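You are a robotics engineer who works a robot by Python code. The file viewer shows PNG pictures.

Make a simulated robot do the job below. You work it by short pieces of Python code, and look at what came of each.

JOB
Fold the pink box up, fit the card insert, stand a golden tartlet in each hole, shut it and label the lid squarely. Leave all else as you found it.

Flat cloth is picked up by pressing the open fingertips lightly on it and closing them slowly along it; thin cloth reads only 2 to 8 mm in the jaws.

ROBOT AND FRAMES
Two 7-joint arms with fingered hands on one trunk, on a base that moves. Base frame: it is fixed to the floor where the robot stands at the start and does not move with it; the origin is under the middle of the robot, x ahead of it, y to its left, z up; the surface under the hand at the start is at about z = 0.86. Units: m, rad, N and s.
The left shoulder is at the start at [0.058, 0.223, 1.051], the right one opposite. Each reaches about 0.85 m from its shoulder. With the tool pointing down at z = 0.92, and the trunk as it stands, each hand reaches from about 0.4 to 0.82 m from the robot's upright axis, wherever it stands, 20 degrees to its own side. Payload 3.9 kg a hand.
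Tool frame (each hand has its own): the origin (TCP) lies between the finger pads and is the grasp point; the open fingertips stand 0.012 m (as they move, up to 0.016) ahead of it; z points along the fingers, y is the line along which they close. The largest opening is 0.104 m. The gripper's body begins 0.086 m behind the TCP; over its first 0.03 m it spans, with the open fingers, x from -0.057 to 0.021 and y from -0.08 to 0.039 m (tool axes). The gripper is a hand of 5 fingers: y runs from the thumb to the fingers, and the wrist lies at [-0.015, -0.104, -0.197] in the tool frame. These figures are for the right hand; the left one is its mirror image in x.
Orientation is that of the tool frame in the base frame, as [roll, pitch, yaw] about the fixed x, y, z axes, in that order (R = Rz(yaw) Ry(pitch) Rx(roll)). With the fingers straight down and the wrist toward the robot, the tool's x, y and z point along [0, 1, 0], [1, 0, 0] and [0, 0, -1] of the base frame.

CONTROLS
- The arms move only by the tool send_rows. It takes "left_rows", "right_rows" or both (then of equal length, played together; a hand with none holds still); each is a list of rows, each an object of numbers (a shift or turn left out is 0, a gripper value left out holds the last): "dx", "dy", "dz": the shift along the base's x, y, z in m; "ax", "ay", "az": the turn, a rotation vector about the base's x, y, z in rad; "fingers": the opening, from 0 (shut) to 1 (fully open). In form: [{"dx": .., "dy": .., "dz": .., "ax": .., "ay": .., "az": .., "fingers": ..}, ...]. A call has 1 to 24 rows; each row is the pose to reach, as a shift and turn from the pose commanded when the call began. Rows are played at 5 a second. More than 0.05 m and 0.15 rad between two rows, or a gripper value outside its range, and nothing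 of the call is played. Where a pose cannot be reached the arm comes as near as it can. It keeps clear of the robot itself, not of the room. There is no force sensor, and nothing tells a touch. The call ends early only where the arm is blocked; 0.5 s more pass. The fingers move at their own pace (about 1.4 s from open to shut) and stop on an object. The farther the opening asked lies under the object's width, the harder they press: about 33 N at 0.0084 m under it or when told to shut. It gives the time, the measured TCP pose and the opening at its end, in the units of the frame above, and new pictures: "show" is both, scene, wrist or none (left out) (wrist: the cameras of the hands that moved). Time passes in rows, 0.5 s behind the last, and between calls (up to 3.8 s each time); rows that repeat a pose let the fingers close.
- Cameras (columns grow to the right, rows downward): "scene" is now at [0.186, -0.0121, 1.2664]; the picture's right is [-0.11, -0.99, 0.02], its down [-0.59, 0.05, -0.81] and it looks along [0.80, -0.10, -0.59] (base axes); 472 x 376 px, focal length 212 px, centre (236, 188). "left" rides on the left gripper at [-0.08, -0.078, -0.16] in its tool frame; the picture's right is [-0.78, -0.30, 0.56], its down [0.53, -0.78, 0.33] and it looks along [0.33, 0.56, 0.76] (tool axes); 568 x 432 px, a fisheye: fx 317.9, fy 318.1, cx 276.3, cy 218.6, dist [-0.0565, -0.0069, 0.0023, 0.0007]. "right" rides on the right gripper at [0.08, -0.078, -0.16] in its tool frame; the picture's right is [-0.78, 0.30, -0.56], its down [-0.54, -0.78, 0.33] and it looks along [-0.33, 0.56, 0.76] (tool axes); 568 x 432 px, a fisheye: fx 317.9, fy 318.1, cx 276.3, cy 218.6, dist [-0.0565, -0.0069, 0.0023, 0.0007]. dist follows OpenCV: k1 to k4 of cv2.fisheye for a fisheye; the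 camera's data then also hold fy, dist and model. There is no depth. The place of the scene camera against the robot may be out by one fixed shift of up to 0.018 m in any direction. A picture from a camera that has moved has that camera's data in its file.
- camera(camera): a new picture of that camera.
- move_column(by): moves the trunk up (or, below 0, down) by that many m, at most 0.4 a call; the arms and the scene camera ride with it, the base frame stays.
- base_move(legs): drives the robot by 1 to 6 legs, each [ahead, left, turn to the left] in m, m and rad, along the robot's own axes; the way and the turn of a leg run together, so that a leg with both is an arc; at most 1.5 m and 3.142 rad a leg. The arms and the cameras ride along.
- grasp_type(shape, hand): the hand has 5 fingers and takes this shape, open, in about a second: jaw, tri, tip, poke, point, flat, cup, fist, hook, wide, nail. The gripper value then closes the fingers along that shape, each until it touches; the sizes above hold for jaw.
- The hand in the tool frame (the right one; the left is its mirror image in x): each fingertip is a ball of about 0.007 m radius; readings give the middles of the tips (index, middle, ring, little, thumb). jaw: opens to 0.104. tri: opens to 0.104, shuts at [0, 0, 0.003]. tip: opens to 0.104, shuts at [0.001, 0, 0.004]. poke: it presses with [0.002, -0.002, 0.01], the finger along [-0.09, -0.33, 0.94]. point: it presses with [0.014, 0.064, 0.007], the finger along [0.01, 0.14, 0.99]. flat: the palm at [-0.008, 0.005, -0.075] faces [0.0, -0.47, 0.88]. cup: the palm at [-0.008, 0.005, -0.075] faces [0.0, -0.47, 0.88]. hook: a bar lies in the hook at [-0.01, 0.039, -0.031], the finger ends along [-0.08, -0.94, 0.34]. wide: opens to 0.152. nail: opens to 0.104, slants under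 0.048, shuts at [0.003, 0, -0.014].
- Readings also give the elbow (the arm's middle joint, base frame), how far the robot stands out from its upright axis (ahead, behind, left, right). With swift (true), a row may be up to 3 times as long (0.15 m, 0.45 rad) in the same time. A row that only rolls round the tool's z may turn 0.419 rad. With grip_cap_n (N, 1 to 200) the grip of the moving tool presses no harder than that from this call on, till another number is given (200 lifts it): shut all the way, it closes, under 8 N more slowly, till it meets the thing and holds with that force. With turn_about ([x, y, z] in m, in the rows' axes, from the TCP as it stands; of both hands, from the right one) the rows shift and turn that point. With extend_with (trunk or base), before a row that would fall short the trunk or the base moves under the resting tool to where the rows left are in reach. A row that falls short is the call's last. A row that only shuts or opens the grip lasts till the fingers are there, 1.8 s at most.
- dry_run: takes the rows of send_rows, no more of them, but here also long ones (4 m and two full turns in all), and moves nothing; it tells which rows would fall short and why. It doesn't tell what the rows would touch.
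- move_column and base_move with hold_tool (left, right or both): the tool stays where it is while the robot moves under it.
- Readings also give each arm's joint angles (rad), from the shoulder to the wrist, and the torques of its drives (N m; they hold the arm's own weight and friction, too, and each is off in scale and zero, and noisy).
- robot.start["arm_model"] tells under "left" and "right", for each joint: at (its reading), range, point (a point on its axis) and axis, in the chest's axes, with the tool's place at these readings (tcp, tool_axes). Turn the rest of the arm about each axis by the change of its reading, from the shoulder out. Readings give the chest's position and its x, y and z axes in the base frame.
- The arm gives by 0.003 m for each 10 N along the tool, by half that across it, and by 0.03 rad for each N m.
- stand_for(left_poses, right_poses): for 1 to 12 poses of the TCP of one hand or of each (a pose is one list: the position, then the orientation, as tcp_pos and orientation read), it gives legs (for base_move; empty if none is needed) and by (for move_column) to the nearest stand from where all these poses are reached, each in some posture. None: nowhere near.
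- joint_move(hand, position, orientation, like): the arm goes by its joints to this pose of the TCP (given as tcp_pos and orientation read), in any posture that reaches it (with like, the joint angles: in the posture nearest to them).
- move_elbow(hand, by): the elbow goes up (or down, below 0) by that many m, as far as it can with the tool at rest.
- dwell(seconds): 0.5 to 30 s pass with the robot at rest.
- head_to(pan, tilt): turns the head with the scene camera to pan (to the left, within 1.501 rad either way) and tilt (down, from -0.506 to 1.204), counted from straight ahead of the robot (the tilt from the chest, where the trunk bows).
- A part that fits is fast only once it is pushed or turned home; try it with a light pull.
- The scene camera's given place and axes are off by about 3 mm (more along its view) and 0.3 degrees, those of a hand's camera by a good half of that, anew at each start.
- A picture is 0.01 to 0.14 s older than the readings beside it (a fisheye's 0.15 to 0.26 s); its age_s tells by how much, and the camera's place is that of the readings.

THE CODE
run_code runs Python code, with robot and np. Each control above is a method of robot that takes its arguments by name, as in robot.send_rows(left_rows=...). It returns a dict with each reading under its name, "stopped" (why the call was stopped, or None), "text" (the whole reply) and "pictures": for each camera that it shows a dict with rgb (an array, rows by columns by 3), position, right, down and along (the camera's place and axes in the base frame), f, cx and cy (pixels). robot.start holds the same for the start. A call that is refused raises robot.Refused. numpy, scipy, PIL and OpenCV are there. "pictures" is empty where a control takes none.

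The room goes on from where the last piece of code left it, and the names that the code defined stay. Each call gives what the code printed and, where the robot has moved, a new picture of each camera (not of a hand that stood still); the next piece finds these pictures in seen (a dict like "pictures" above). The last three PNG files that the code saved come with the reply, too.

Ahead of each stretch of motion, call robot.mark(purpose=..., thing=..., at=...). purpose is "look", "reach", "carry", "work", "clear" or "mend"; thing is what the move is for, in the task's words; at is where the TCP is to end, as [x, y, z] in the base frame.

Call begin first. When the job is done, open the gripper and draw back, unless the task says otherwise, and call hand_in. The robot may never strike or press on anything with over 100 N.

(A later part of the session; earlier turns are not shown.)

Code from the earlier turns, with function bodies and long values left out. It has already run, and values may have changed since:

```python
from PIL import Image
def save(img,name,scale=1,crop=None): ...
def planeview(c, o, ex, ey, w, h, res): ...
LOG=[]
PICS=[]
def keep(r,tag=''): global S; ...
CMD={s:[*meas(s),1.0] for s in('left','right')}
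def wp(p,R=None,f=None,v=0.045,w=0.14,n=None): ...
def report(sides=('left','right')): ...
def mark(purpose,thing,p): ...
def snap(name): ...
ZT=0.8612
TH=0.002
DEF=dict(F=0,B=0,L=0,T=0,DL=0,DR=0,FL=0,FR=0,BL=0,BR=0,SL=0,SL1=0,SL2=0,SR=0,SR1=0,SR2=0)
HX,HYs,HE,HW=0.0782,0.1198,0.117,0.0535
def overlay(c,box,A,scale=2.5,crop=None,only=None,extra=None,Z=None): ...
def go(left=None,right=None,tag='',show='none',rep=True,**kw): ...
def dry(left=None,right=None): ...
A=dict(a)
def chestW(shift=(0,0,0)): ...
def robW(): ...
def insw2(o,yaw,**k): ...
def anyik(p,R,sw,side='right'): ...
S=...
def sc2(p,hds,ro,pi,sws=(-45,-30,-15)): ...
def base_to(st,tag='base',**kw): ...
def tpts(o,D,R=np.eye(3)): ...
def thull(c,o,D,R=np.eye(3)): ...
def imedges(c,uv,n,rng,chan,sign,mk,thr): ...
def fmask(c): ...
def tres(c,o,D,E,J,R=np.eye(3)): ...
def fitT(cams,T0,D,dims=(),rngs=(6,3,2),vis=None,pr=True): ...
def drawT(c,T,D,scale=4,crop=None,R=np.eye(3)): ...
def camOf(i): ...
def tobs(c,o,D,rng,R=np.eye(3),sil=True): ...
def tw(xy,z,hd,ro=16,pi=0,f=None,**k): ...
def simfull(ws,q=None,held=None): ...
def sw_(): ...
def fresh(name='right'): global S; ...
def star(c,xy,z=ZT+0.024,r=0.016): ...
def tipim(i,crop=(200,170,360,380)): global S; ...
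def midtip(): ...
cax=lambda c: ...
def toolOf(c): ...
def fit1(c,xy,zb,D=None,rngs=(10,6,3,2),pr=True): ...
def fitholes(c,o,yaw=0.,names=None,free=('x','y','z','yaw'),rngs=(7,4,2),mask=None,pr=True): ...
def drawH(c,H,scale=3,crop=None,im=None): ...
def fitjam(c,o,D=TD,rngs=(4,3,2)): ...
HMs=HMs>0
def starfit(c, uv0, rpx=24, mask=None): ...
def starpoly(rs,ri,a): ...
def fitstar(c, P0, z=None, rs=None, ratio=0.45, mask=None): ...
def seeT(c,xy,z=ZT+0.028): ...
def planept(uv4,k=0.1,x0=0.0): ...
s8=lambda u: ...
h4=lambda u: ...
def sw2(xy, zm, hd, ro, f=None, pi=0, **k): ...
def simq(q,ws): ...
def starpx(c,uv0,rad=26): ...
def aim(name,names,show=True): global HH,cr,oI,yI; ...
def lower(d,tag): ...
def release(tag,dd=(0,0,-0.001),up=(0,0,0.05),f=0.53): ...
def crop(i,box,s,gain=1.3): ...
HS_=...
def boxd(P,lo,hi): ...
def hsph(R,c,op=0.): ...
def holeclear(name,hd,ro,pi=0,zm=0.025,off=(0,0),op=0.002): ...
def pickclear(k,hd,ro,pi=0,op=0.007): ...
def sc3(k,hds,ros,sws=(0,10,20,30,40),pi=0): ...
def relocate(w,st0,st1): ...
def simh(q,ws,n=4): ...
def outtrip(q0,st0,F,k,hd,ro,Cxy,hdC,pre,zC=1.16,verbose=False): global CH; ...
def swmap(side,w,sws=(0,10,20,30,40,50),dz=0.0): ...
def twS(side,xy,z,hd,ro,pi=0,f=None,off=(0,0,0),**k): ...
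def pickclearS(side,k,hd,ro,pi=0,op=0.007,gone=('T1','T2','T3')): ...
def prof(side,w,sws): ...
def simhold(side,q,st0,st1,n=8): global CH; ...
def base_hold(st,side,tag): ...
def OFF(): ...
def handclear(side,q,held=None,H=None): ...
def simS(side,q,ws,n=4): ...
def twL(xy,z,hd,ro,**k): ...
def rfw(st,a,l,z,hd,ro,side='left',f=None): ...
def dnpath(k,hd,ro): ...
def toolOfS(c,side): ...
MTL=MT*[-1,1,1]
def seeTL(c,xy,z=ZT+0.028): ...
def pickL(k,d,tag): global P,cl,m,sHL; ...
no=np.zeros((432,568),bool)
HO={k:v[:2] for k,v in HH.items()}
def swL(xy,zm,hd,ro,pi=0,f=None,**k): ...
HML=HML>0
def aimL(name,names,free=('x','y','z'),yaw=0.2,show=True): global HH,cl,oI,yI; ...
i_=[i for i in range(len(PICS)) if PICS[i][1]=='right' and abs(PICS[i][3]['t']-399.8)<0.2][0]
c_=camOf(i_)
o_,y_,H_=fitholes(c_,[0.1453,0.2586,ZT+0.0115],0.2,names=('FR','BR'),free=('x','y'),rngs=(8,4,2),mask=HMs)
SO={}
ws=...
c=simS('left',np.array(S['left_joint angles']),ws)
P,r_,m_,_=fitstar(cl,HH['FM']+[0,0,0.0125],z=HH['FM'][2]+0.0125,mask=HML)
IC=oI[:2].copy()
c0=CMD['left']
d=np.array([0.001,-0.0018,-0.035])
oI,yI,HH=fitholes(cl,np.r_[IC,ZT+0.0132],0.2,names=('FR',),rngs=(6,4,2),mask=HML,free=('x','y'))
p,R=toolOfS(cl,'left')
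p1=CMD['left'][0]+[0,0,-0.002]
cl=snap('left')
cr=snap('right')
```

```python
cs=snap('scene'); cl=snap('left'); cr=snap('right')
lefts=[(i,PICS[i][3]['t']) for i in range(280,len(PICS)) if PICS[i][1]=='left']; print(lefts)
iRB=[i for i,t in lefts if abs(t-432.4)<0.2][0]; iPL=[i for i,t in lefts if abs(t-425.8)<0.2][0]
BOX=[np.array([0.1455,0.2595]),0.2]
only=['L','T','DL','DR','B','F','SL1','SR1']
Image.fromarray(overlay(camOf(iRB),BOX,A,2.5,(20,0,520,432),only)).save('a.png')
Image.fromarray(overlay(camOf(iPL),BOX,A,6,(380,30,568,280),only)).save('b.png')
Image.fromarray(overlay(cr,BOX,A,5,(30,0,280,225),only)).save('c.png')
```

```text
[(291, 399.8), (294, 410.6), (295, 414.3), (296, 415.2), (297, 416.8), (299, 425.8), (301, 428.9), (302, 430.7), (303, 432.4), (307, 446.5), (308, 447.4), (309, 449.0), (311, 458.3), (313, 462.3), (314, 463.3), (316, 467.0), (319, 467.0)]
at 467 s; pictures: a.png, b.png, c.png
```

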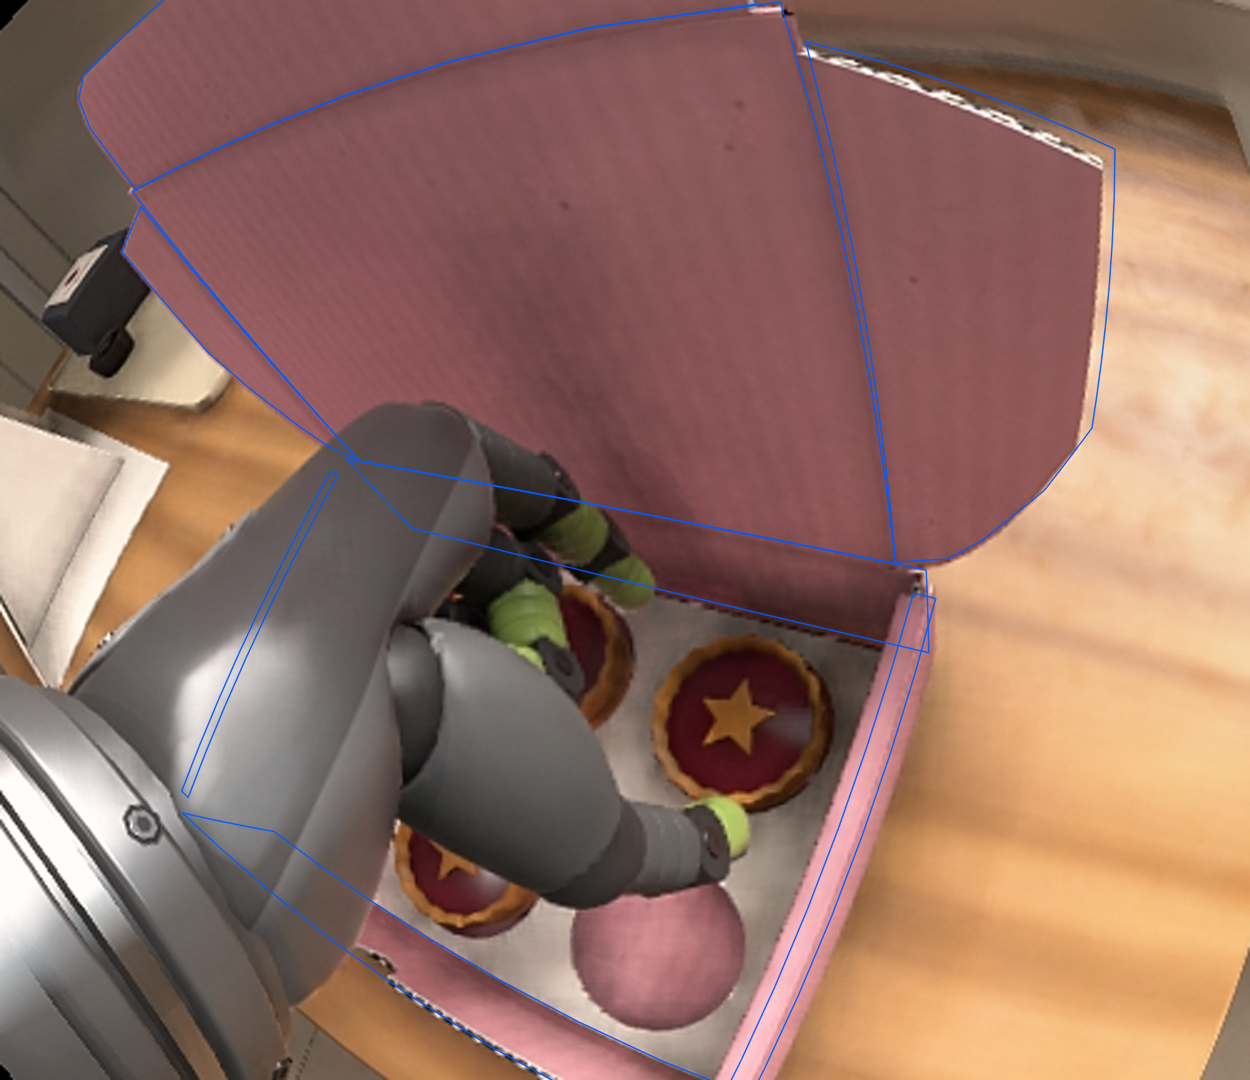

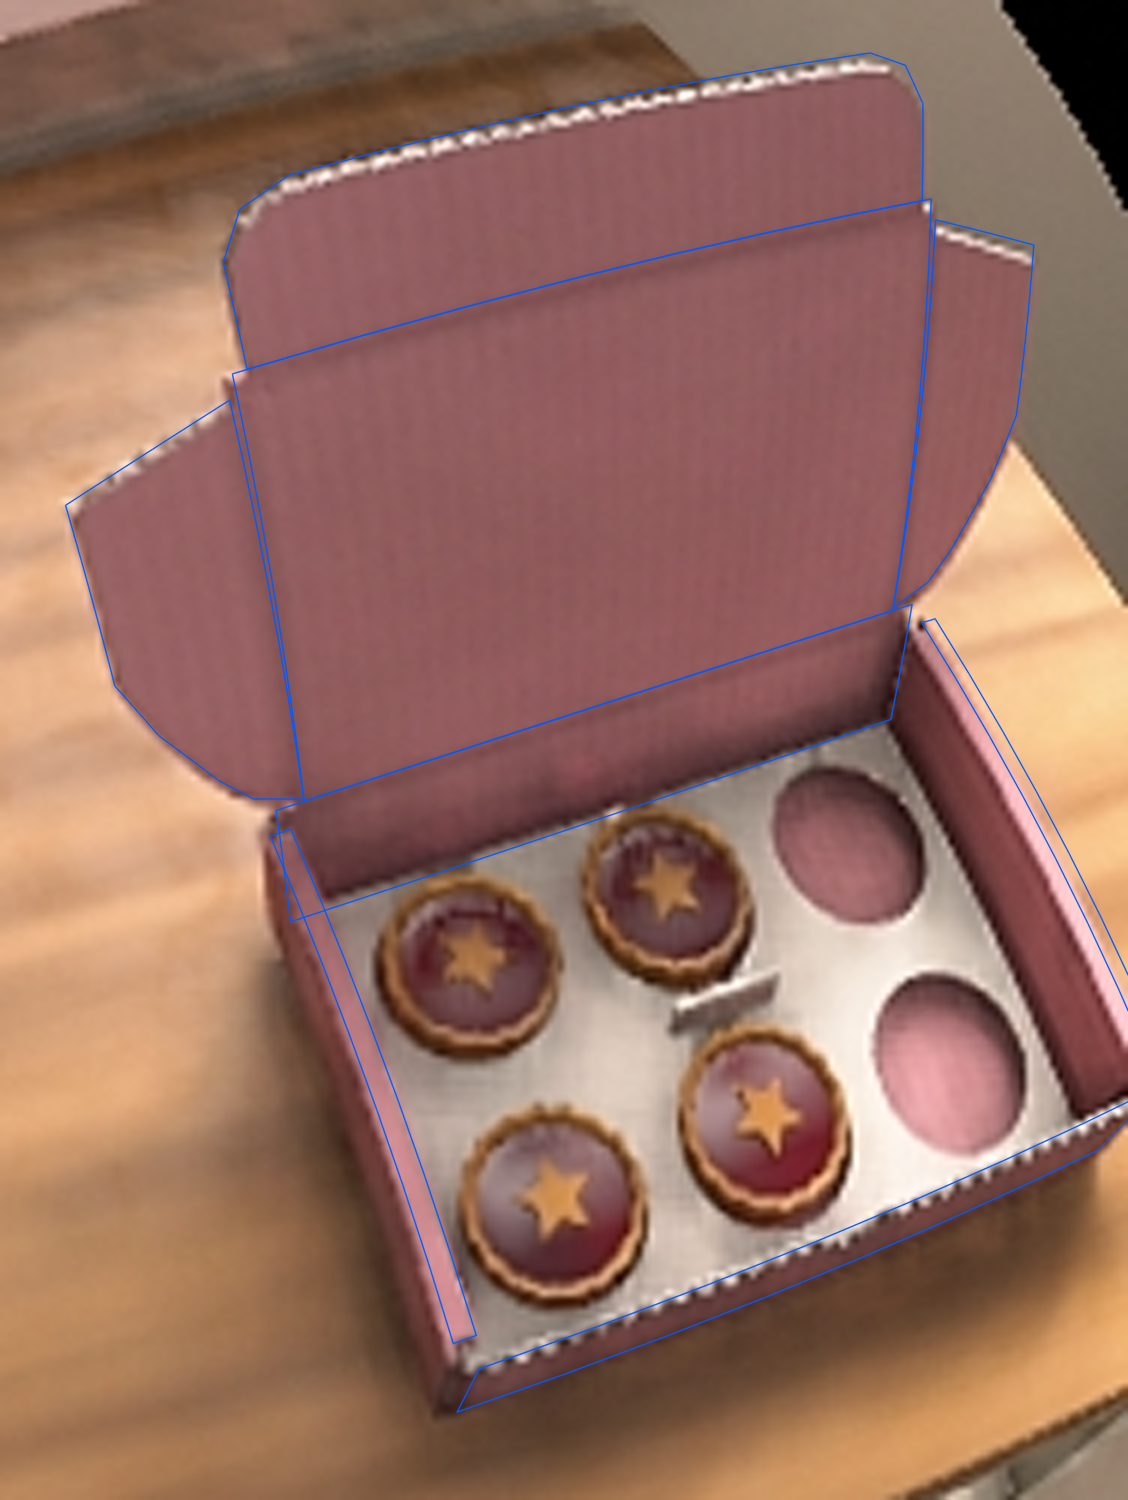

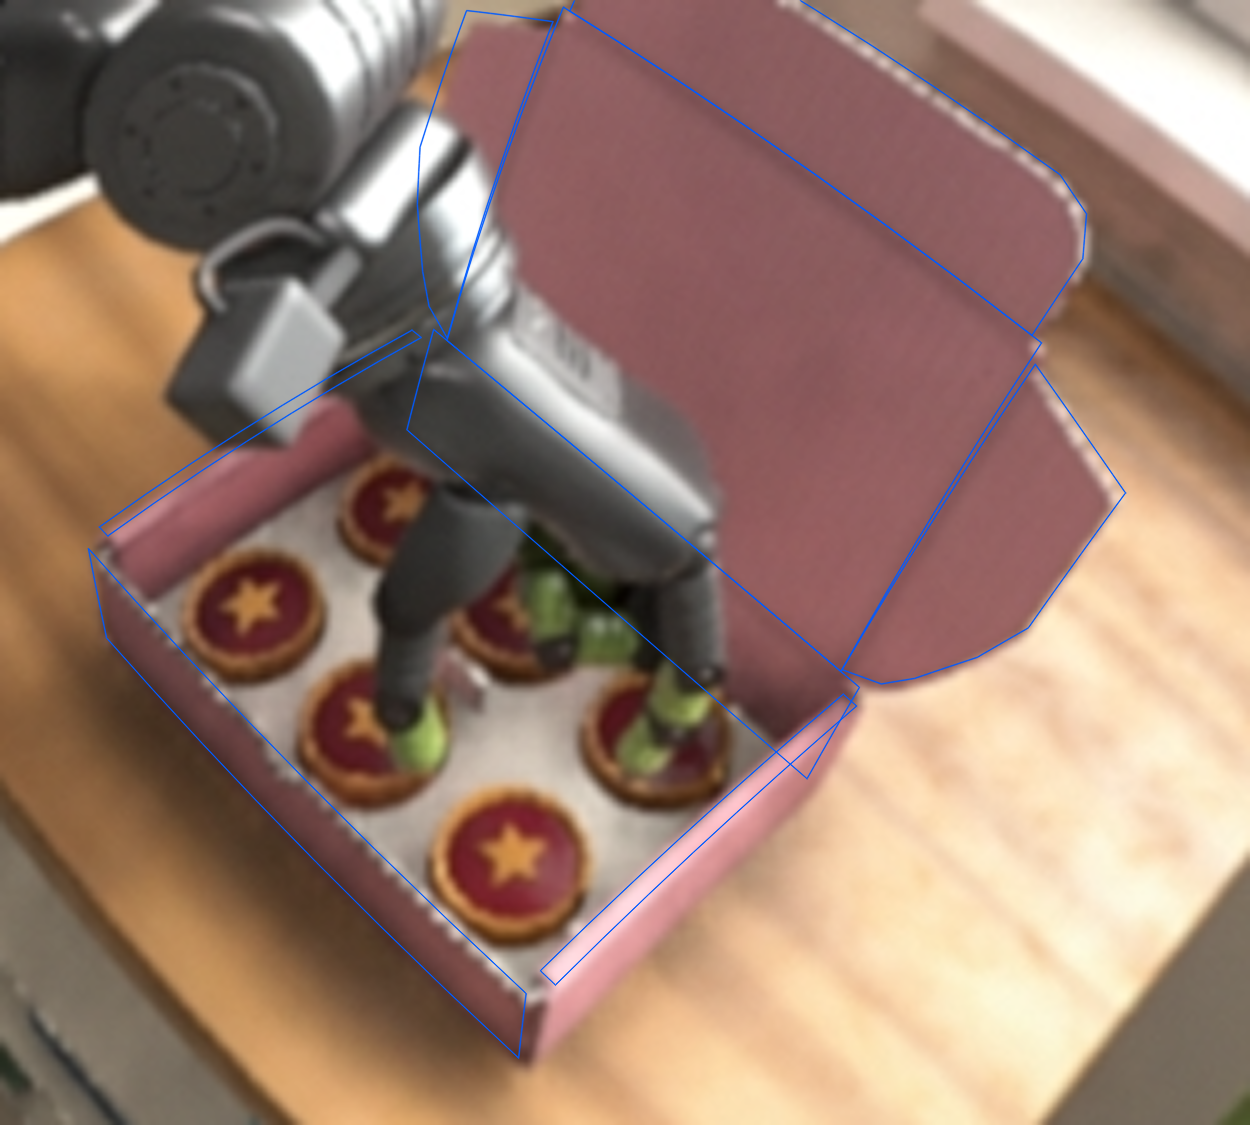

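```python
import inspect
cs=snap('scene'); cl=snap('left'); cr=snap('right')
save(cs['rgb'],'s.png',2.5)
save(cl['rgb'],'l.png',2)
save(cr['rgb'],'r.png',2)
report()
print(robW(), S.get('chest'), [k for k in S.keys()])
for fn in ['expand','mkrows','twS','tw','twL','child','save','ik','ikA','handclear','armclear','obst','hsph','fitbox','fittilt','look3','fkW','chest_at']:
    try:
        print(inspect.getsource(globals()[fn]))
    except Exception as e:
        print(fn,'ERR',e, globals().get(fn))
print(HS_)
print(BOX,A,DEF,HX,HYs,HE,HW,TH)
```

```text
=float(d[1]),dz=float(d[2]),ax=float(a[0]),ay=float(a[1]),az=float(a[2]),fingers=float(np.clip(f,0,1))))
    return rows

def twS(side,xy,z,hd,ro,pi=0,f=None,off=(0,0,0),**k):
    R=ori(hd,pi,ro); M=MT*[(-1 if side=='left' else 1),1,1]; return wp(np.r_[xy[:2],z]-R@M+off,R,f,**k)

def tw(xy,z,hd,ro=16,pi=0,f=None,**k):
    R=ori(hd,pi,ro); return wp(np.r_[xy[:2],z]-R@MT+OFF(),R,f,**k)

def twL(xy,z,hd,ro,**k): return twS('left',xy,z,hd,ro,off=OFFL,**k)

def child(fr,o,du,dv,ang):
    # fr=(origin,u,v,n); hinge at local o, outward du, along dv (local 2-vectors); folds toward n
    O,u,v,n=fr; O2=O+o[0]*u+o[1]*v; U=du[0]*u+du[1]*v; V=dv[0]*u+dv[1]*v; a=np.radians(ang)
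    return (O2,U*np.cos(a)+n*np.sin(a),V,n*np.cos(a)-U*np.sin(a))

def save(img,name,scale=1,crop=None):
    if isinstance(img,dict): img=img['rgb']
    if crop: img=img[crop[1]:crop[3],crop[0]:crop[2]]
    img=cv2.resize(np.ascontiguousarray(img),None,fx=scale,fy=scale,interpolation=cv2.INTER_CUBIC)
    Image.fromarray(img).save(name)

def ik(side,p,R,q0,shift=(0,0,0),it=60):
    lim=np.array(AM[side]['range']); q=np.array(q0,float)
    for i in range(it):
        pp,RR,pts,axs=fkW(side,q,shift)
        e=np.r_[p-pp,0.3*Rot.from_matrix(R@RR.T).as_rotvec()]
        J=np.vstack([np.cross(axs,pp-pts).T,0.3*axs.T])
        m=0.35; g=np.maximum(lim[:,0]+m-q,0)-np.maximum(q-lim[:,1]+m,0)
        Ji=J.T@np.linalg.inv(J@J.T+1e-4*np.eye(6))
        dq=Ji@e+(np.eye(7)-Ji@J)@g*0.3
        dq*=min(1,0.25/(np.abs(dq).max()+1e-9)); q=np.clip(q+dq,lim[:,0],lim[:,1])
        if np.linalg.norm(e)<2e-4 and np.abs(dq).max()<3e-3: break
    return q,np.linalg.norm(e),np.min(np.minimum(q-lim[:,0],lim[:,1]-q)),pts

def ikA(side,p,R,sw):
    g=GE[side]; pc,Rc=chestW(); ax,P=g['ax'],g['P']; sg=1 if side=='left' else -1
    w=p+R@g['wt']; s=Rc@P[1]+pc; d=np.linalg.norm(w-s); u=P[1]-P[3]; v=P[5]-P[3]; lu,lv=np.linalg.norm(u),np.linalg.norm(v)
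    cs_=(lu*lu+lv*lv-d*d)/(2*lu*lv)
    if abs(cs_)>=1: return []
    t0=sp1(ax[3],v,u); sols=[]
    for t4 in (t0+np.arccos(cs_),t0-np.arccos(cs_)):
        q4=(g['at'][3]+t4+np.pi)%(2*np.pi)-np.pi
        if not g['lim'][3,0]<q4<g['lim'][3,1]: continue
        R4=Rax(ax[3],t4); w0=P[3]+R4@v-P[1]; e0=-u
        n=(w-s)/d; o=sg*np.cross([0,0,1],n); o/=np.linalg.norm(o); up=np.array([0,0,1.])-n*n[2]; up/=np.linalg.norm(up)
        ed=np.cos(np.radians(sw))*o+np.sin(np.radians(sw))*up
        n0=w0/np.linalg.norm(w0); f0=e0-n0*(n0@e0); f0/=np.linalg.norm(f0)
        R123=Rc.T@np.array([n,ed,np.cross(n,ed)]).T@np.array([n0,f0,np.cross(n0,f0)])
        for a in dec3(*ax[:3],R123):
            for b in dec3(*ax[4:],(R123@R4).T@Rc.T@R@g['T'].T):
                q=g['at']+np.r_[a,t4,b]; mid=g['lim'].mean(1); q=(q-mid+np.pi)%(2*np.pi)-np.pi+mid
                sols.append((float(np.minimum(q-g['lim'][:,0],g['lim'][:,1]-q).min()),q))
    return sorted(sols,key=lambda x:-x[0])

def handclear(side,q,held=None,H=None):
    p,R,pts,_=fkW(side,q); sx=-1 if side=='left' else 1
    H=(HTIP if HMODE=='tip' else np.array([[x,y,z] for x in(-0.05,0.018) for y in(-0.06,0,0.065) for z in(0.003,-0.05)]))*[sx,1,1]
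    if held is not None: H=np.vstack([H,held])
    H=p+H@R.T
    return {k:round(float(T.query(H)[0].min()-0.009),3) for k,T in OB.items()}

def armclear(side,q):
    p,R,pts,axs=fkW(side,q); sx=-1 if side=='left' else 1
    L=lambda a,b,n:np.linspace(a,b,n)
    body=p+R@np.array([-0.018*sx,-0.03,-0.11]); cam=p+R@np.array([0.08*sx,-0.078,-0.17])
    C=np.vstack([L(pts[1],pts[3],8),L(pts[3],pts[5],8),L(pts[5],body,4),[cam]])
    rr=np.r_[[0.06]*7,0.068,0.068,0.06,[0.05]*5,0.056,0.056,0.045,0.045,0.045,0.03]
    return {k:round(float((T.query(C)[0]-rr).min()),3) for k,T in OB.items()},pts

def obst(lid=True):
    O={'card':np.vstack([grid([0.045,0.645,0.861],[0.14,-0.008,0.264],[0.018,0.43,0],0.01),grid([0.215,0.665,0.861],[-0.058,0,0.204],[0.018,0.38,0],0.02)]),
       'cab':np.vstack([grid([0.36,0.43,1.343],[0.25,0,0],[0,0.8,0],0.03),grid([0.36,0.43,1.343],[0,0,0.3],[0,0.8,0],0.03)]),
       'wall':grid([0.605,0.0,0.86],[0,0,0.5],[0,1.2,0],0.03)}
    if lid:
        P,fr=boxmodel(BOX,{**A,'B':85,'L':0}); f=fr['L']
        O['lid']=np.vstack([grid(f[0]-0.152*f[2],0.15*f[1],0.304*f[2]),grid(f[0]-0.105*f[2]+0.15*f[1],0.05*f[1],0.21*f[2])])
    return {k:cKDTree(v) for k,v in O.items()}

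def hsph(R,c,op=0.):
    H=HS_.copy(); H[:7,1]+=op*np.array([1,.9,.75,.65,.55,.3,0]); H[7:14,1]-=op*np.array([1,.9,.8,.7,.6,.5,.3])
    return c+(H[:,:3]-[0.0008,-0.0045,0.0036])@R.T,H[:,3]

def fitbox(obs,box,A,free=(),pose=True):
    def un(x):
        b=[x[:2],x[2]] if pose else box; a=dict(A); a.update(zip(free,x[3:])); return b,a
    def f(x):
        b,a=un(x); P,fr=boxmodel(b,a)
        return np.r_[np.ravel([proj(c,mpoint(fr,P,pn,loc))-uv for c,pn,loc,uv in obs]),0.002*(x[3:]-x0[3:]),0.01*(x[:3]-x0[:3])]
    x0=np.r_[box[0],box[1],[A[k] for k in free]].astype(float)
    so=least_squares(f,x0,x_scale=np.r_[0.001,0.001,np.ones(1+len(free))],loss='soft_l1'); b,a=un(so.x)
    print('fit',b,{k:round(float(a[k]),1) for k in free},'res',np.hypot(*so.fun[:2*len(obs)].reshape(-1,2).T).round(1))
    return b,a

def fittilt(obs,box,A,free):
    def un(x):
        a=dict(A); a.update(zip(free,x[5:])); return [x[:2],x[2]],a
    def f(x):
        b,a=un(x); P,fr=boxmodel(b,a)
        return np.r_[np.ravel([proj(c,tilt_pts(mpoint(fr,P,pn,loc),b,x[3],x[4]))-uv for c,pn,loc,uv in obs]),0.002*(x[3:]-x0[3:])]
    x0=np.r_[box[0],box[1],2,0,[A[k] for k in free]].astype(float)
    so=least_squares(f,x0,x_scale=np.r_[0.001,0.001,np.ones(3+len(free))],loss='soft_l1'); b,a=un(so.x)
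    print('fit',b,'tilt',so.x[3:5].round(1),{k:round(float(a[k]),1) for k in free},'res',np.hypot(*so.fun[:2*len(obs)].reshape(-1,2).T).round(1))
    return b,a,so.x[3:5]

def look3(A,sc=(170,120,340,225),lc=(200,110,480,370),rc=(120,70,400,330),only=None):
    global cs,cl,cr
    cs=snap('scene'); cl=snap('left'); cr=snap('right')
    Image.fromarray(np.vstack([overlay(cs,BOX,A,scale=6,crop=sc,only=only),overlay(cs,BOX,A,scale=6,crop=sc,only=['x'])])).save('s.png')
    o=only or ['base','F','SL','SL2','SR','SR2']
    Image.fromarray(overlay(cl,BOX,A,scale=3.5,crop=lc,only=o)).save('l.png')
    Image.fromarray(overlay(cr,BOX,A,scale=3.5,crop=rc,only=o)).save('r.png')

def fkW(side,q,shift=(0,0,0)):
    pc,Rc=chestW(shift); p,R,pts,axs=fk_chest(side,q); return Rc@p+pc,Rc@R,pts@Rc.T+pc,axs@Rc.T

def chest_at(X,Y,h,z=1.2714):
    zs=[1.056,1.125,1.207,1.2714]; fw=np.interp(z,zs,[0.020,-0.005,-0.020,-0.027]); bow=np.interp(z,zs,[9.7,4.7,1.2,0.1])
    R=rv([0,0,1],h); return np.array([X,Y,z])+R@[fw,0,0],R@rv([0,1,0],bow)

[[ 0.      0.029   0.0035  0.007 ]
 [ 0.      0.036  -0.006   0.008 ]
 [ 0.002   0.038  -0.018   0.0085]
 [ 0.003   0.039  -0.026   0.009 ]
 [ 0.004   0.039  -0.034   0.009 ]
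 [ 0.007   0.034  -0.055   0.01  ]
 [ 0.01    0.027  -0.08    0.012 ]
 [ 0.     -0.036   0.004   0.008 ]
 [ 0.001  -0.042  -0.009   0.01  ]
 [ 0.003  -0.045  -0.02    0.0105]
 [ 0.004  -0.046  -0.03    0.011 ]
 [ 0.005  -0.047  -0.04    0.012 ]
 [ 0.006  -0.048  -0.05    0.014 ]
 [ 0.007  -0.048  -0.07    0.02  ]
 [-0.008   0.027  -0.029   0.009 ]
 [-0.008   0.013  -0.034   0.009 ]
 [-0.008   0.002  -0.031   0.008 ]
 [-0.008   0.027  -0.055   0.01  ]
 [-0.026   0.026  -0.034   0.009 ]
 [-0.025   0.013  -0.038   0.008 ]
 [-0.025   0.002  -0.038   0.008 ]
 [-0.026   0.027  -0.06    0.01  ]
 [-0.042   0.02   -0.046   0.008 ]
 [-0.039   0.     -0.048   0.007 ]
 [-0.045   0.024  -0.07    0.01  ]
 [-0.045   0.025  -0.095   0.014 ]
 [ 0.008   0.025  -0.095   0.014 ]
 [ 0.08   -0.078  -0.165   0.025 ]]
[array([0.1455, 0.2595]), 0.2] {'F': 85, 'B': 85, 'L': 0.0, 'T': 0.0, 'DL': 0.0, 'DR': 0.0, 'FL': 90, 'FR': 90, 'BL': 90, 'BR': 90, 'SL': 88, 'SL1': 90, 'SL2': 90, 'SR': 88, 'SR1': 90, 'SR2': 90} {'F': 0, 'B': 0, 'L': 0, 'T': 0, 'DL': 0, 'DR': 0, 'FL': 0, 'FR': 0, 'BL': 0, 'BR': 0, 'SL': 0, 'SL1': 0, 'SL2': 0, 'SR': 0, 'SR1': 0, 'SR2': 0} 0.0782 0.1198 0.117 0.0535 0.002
at 467 s; pictures: s.png, l.png, r.png
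```

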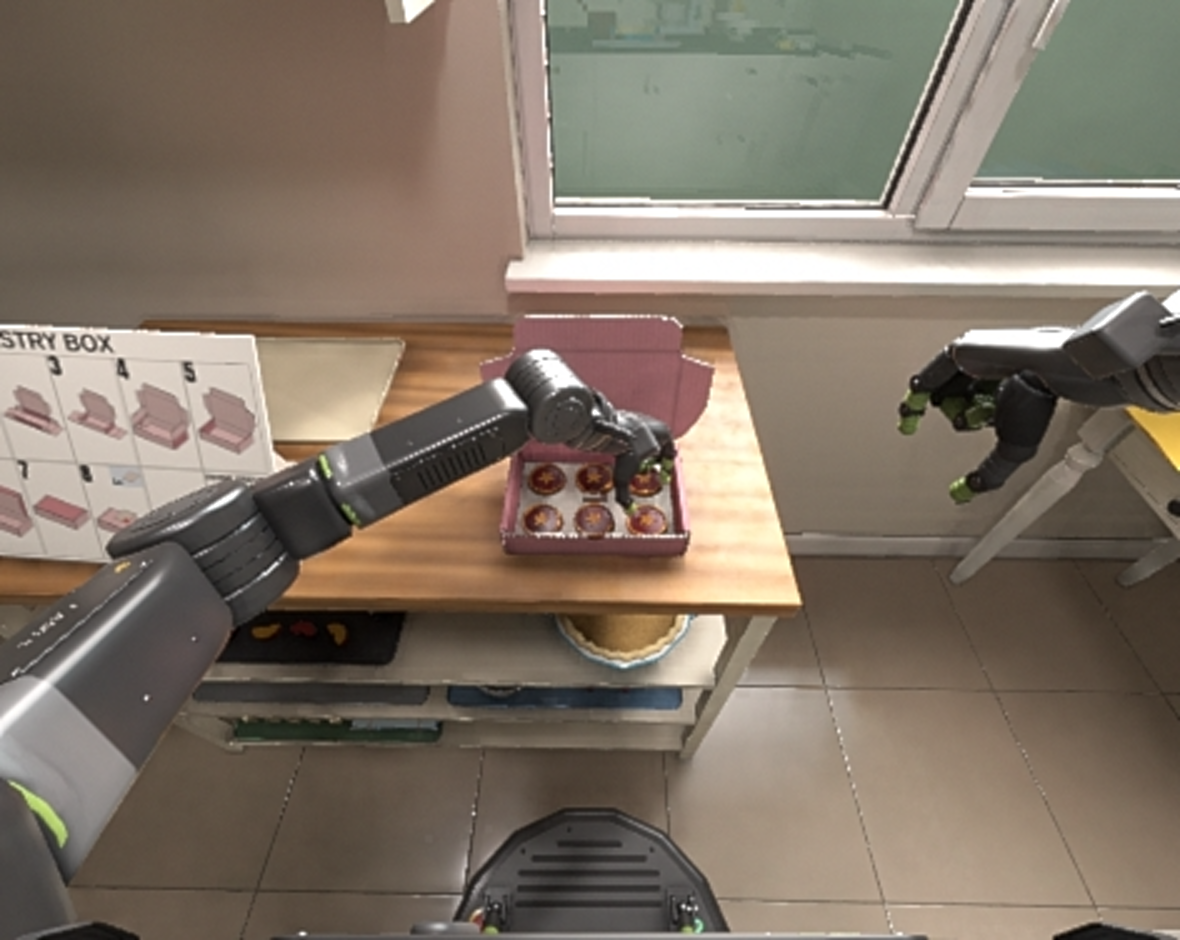

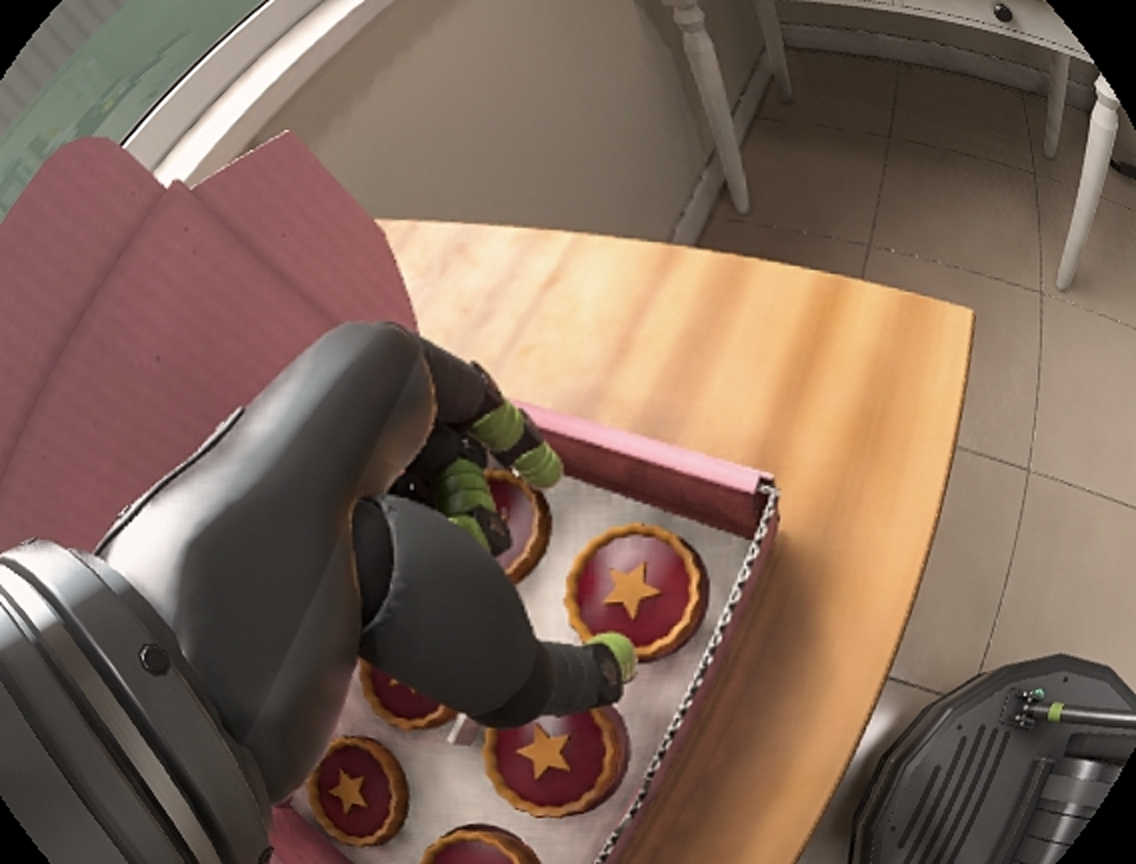

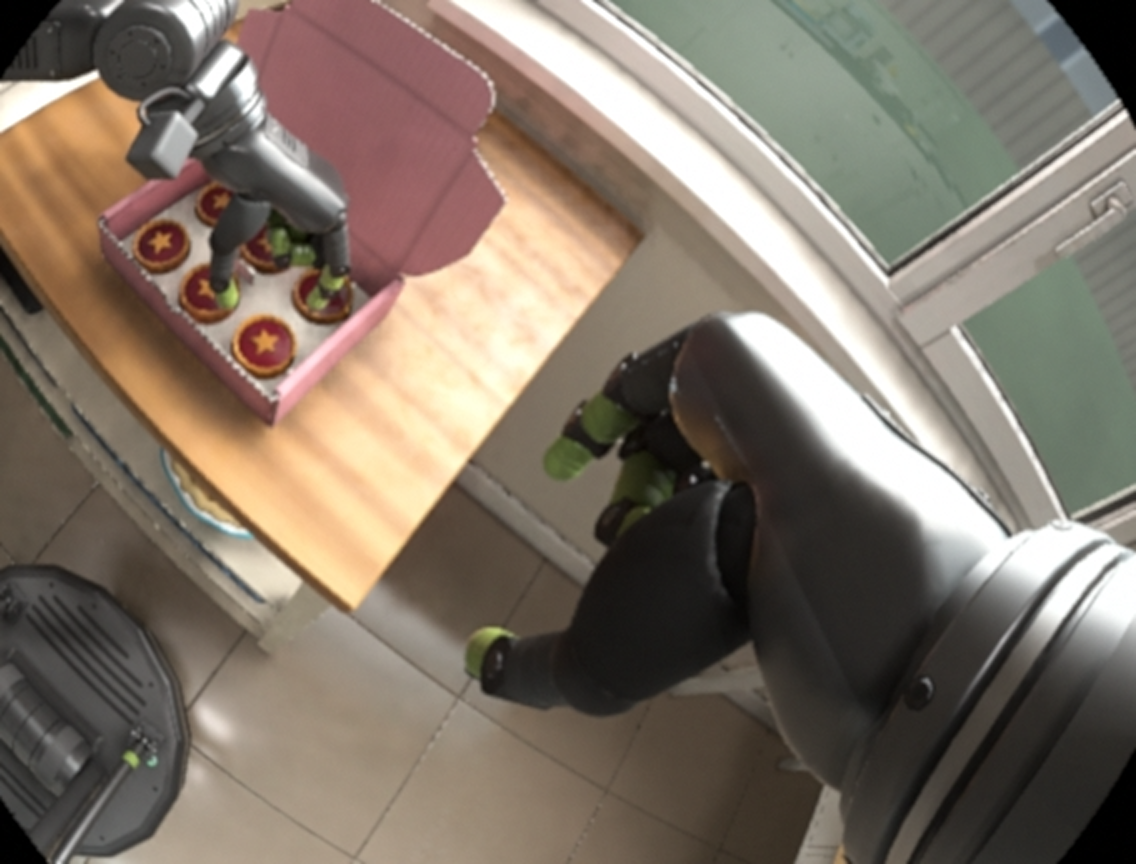

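```python
import inspect
# find pictures that see the card best
C0=np.array([0.12,0.86,0.99]); 
n=np.cross([0.14,-0.008,0.264],[0.018,0.43,0]); n/=np.linalg.norm(n); 
if n[0]>0:n=-n
res=[]
for i in range(len(PICS)):
    try:
        c=camOf(i)
    except Exception as e:
        continue
    pos=c['position']; d=C0-pos; dist=np.linalg.norm(d)
    if d@c['along']/dist<0.7: continue
    cosv=-(d@n)/dist
    if cosv<0.3: continue
    res.append((round(c['f']*cosv**0.5/dist),i,PICS[i][0],PICS[i][1],round(dist,2),round(cosv,2)))
print(sorted(res,reverse=True)[:25])
```

```text
[(761, 247, 'snap', 'left', np.float64(0.38), np.float64(0.83)), (761, 244, 'snap', 'left', np.float64(0.38), np.float64(0.83)), (737, 233, 'snap', 'left', np.float64(0.42), np.float64(0.96)), (731, 291, 'snap', 'left', np.float64(0.41), np.float64(0.9)), (696, 262, 'snap', 'left', np.float64(0.43), np.float64(0.9)), (610, 294, 'snap', 'left', np.float64(0.39), np.float64(0.57)), (489, 311, 'snap', 'left', np.float64(0.52), np.float64(0.65)), (407, 299, 'snap', 'left', np.float64(0.58), np.float64(0.55)), (314, 231, 'snap', 'scene', np.float64(0.64), np.float64(0.89)), (314, 230, 'toSN', 'scene', np.float64(0.64), np.float64(0.89)), (307, 278, 'toS1b', 'scene', np.float64(0.64), np.float64(0.86)), (307, 269, 'snap', 'scene', np.float64(0.64), np.float64(0.86)), (306, 267, 'snap', 'scene', np.float64(0.64), np.float64(0.86)), (306, 264, 'snap', 'scene', np.float64(0.64), np.float64(0.86)), (306, 261, 'snap', 'scene', np.float64(0.64), np.float64(0.86)), (306, 255, 'snap', 'scene', np.float64(0.64), np.float64(0.86)), (306, 253, 'toS1', 'scene', np.float64(0.64), np.float64(0.86)), (306, 235, 'snap', 'scene', np.float64(0.64), np.float64(0.85)), (306, 234, 'head', 'scene', np.float64(0.64), np.float64(0.85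)), (305, 237, 'snap', 'scene', np.float64(0.64), np.float64(0.85)), (304, 274, 'toS3', 'scene', np.float64(0.64), np.float64(0.84)), (301, 282, 'toF4', 'scene', np.float64(0.65), np.float64(0.84)), (296, 287, 'toSPl', 'scene', np.float64(0.65), np.float64(0.83)), (280, 306, 'toF5b', 'scene', np.float64(0.68), np.float64(0.81)), (278, 305, 'toF5', 'scene', np.float64(0.7), np.float64(0.84))]
at 467 s; pictures: none, as the robot has not moved
```

```python
ex=np.array([-0.018,-0.43,0]); ex/=np.linalg.norm(ex)
ey=-np.array([0.14,-0.008,0.264]); ey/=np.linalg.norm(ey)
o=np.array([0.205,1.07,1.128])-0.01*ey
for k,i in enumerate((247,233,291)):
    im=planeview(camOf(i),o,ex,ey,0.46,0.32,0.00035)
    Image.fromarray(im).save('c%d.png'%k)
```

```text
at 467 s; pictures: c0.png, c1.png, c2.png
```

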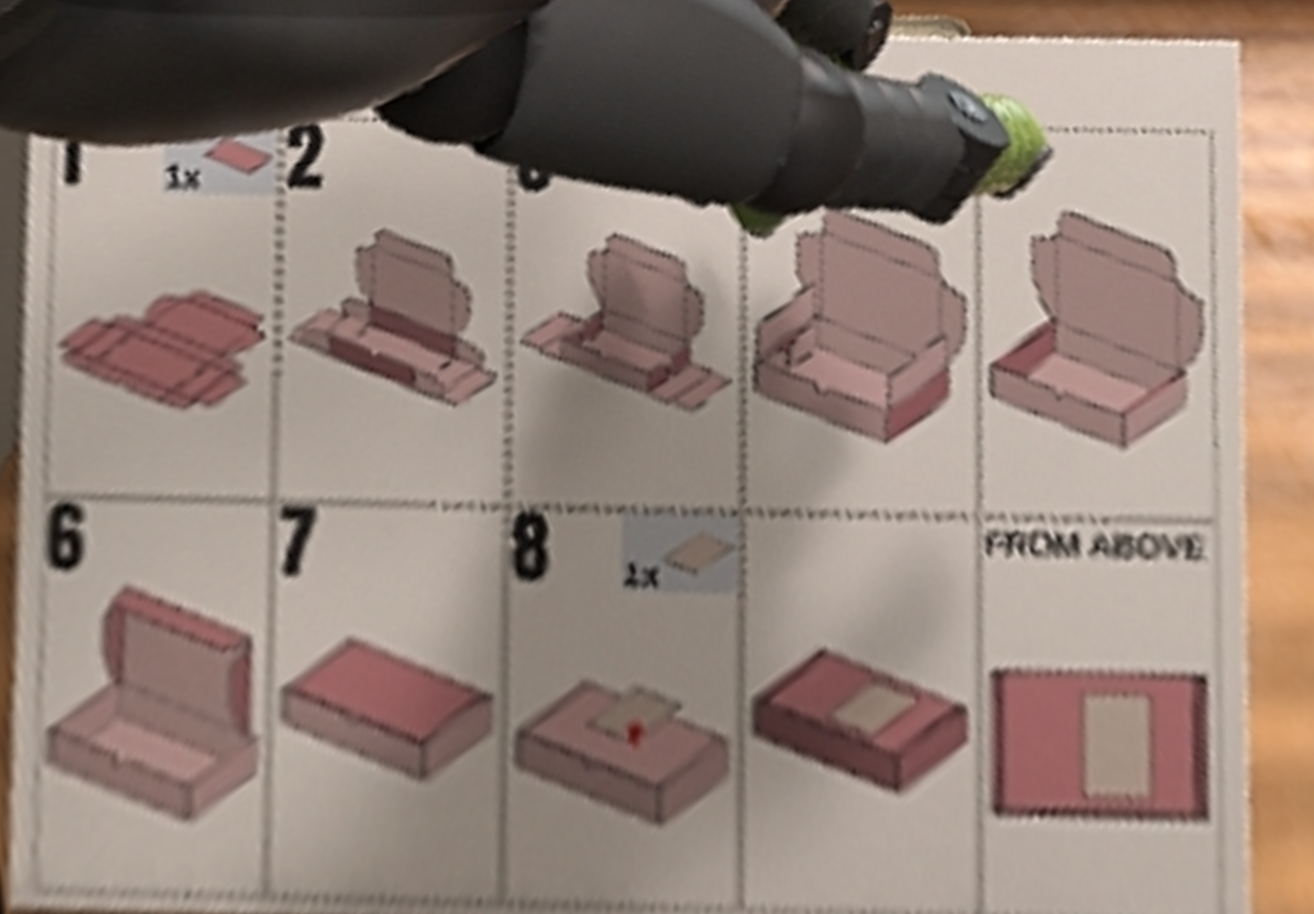

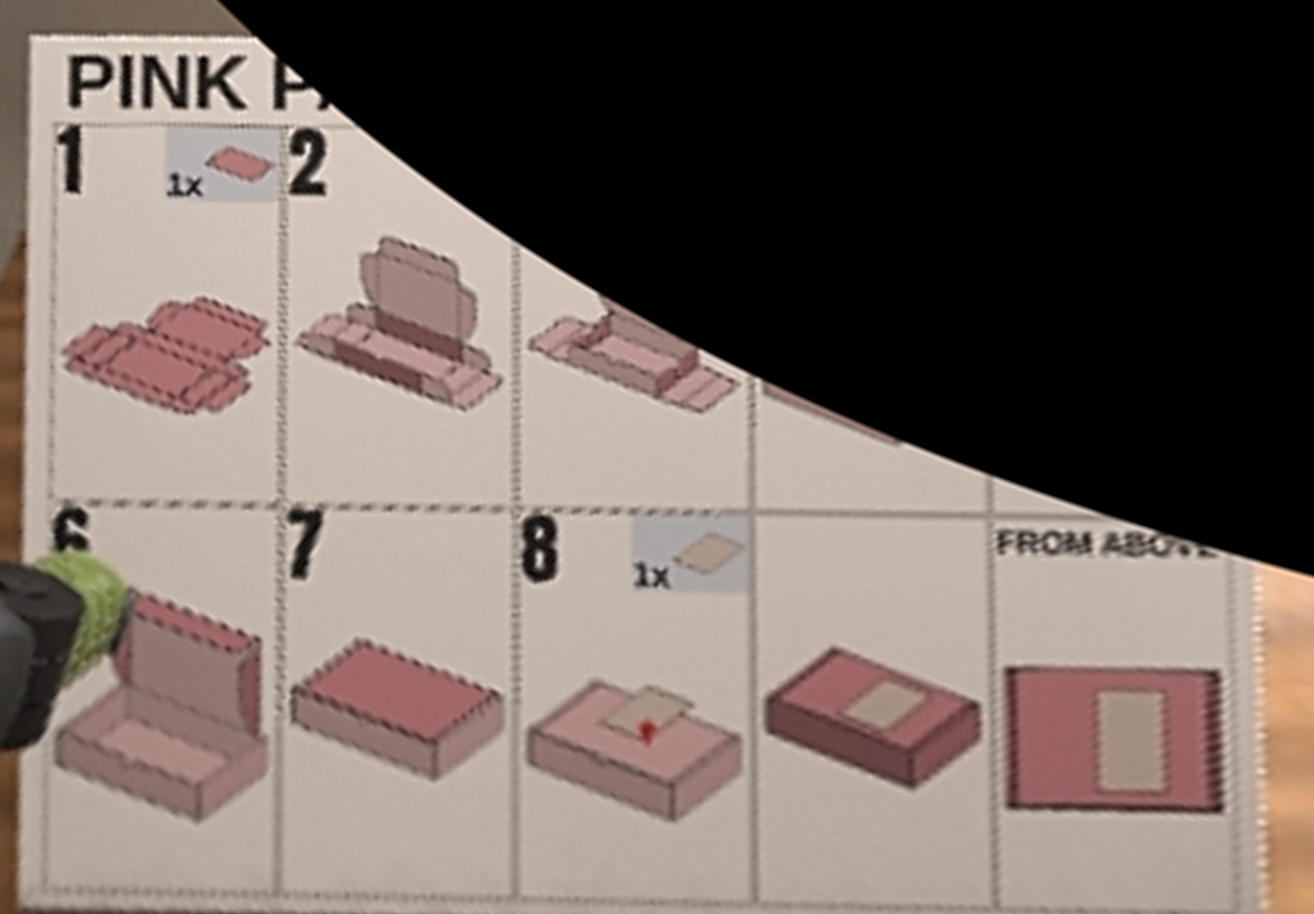

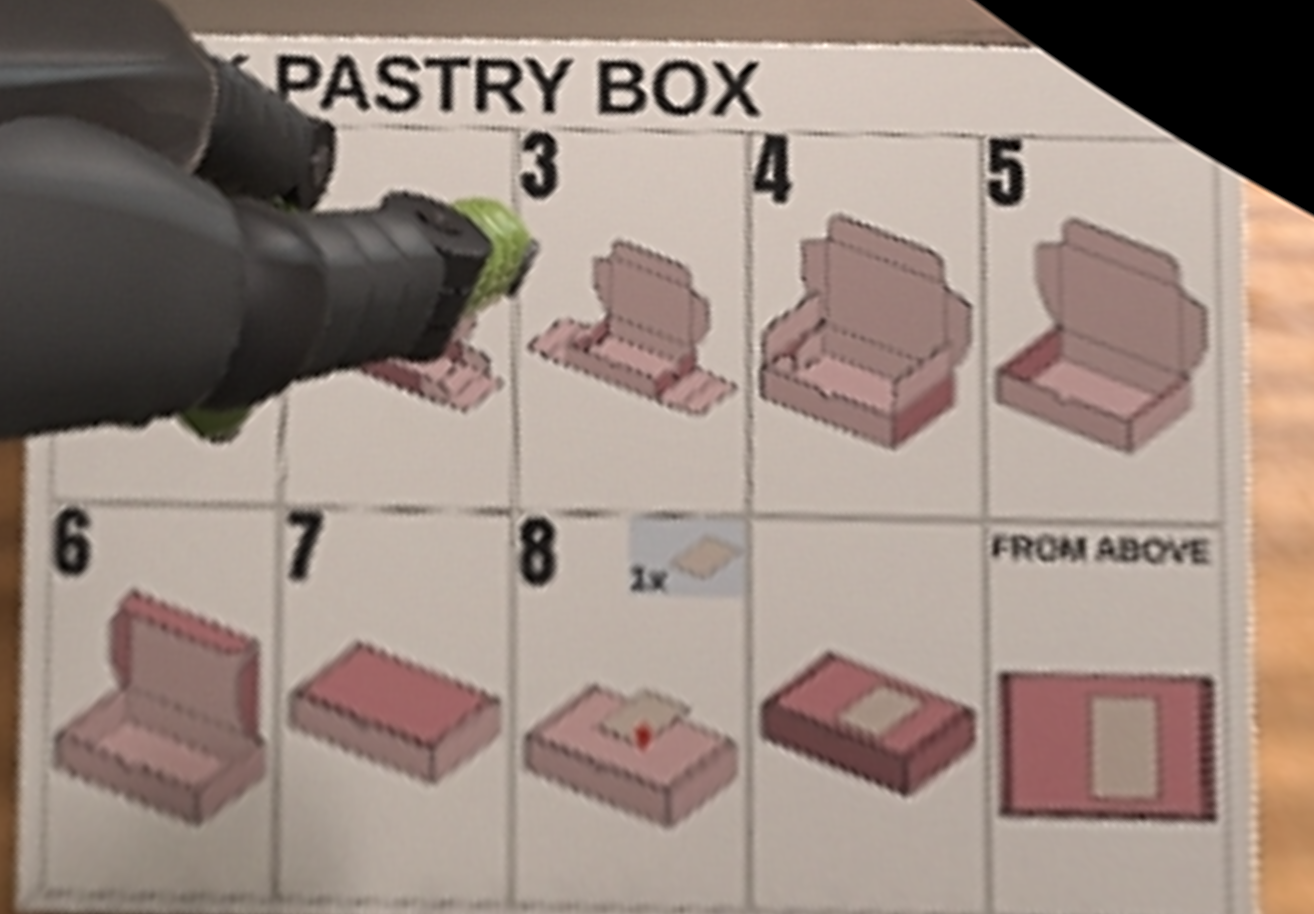

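```python
for side in('left','right'):
    rows=[]
    for tag,s in LOG:
        ft=s.get(side+'_fingertips')
        if ft is None: continue
        ft=np.array(ft)
        if ft[1,2]<-0.022 and ft[0,2]>-0.005 and abs(ft[0,1]+ft[4,1])<0.02:
            rows.append(np.r_[s[side+'_width'],ft[0],ft[4],ft[1]].round(4).tolist())
    rows=sorted(set(map(tuple,rows)))
    last=-1
    for r in rows:
        if r[0]-last>0.003: print(side,r); last=r[0]
print([k for k in S.keys()])
print(robW(), chestW())
Image.fromarray(overlay(cs,BOX,A,scale=7,crop=(180,115,300,230),only=['L','T','DL','DR','B','F','SL','SR'])).save('s.png')
Image.fromarray(overlay(cl,BOX,A,scale=3,crop=(0,40,420,330),only=['L','T','DL','DR','B','F','SL','SR'])).save('l.png')
Image.fromarray(overlay(cr,BOX,A,scale=4.5,crop=(30,0,280,220),only=['L','T','DL','DR','B','F','SL','SR'])).save('r.png')
```

```text
left (0.0471, 0.0003, 0.0301, 0.0043, -0.0005, -0.0338, 0.0026, 0.0095, -0.004, -0.0545)
left (0.0533, -0.0007, 0.0336, 0.0039, 0.0001, -0.0357, 0.0027, 0.0097, -0.0043, -0.0483)
left (0.0665, 0.0004, 0.0391, 0.0045, -0.0002, -0.0399, 0.0027, 0.0082, -0.004, -0.0466)
left (0.0695, -0.0003, 0.0406, 0.0036, -0.0008, -0.0413, 0.0031, 0.0093, -0.0041, -0.0477)
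left (0.0947, 0.0002, 0.0572, 0.0026, -0.0061, -0.0559, 0.0025, 0.0091, -0.0031, -0.0446)
right (0.0471, 0.0002, 0.0291, 0.0038, 0.0001, -0.0351, 0.0037, -0.0091, -0.0038, -0.054)
right (0.0556, 0.0004, 0.0342, 0.0041, 0.0004, -0.0357, 0.003, -0.0086, -0.0047, -0.0473)
right (0.0621, -0.0003, 0.0376, 0.0039, -0.0009, -0.039, 0.0029, -0.0086, -0.0047, -0.0473)
right (0.0652, -0.0004, 0.0388, 0.0042, -0.0002, -0.0403, 0.003, -0.0086, -0.0047, -0.0473)
right (0.0695, -0.0008, 0.0401, 0.0052, 0.0001, -0.0423, 0.0024, -0.0088, -0.0033, -0.0477)
right (0.0733, -0.0001, 0.0419, 0.0045, -0.0004, -0.043, 0.0034, -0.0091, -0.0041, -0.0469)
right (0.0995, 0.0004, 0.0583, 0.0019, 0.0004, -0.0588, 0.0025, -0.0092, -0.0044, -0.0449)
['stopped', 'text', 't', 'left_tcp_pos', 'left_orientation', 'left_width', 'left_shape', 'left_fingertips', 'left_joint angles', 'left_joint torques', 'left_elbow', 'right_tcp_pos', 'right_orientation', 'right_width', 'right_shape', 'right_fingertips', 'right_joint angles', 'right_joint torques', 'right_elbow', 'trunk travel left (down, up)', 'robot x, y, heading', 'stands out', 'chest position', 'chest axes', 'head pan, tilt', 'pictures']
(array([-0.3837,  0.2582]), 1.0303062783714148) (array([-0.4115,  0.2543,  1.2754]), array([[ 0.9999, -0.016 ,  0.0011],
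       [ 0.016 ,  0.9999, -0.0014],
       [-0.0011,  0.0015,  1.    ]]))
at 467 s; pictures: s.png, l.png, r.png
```

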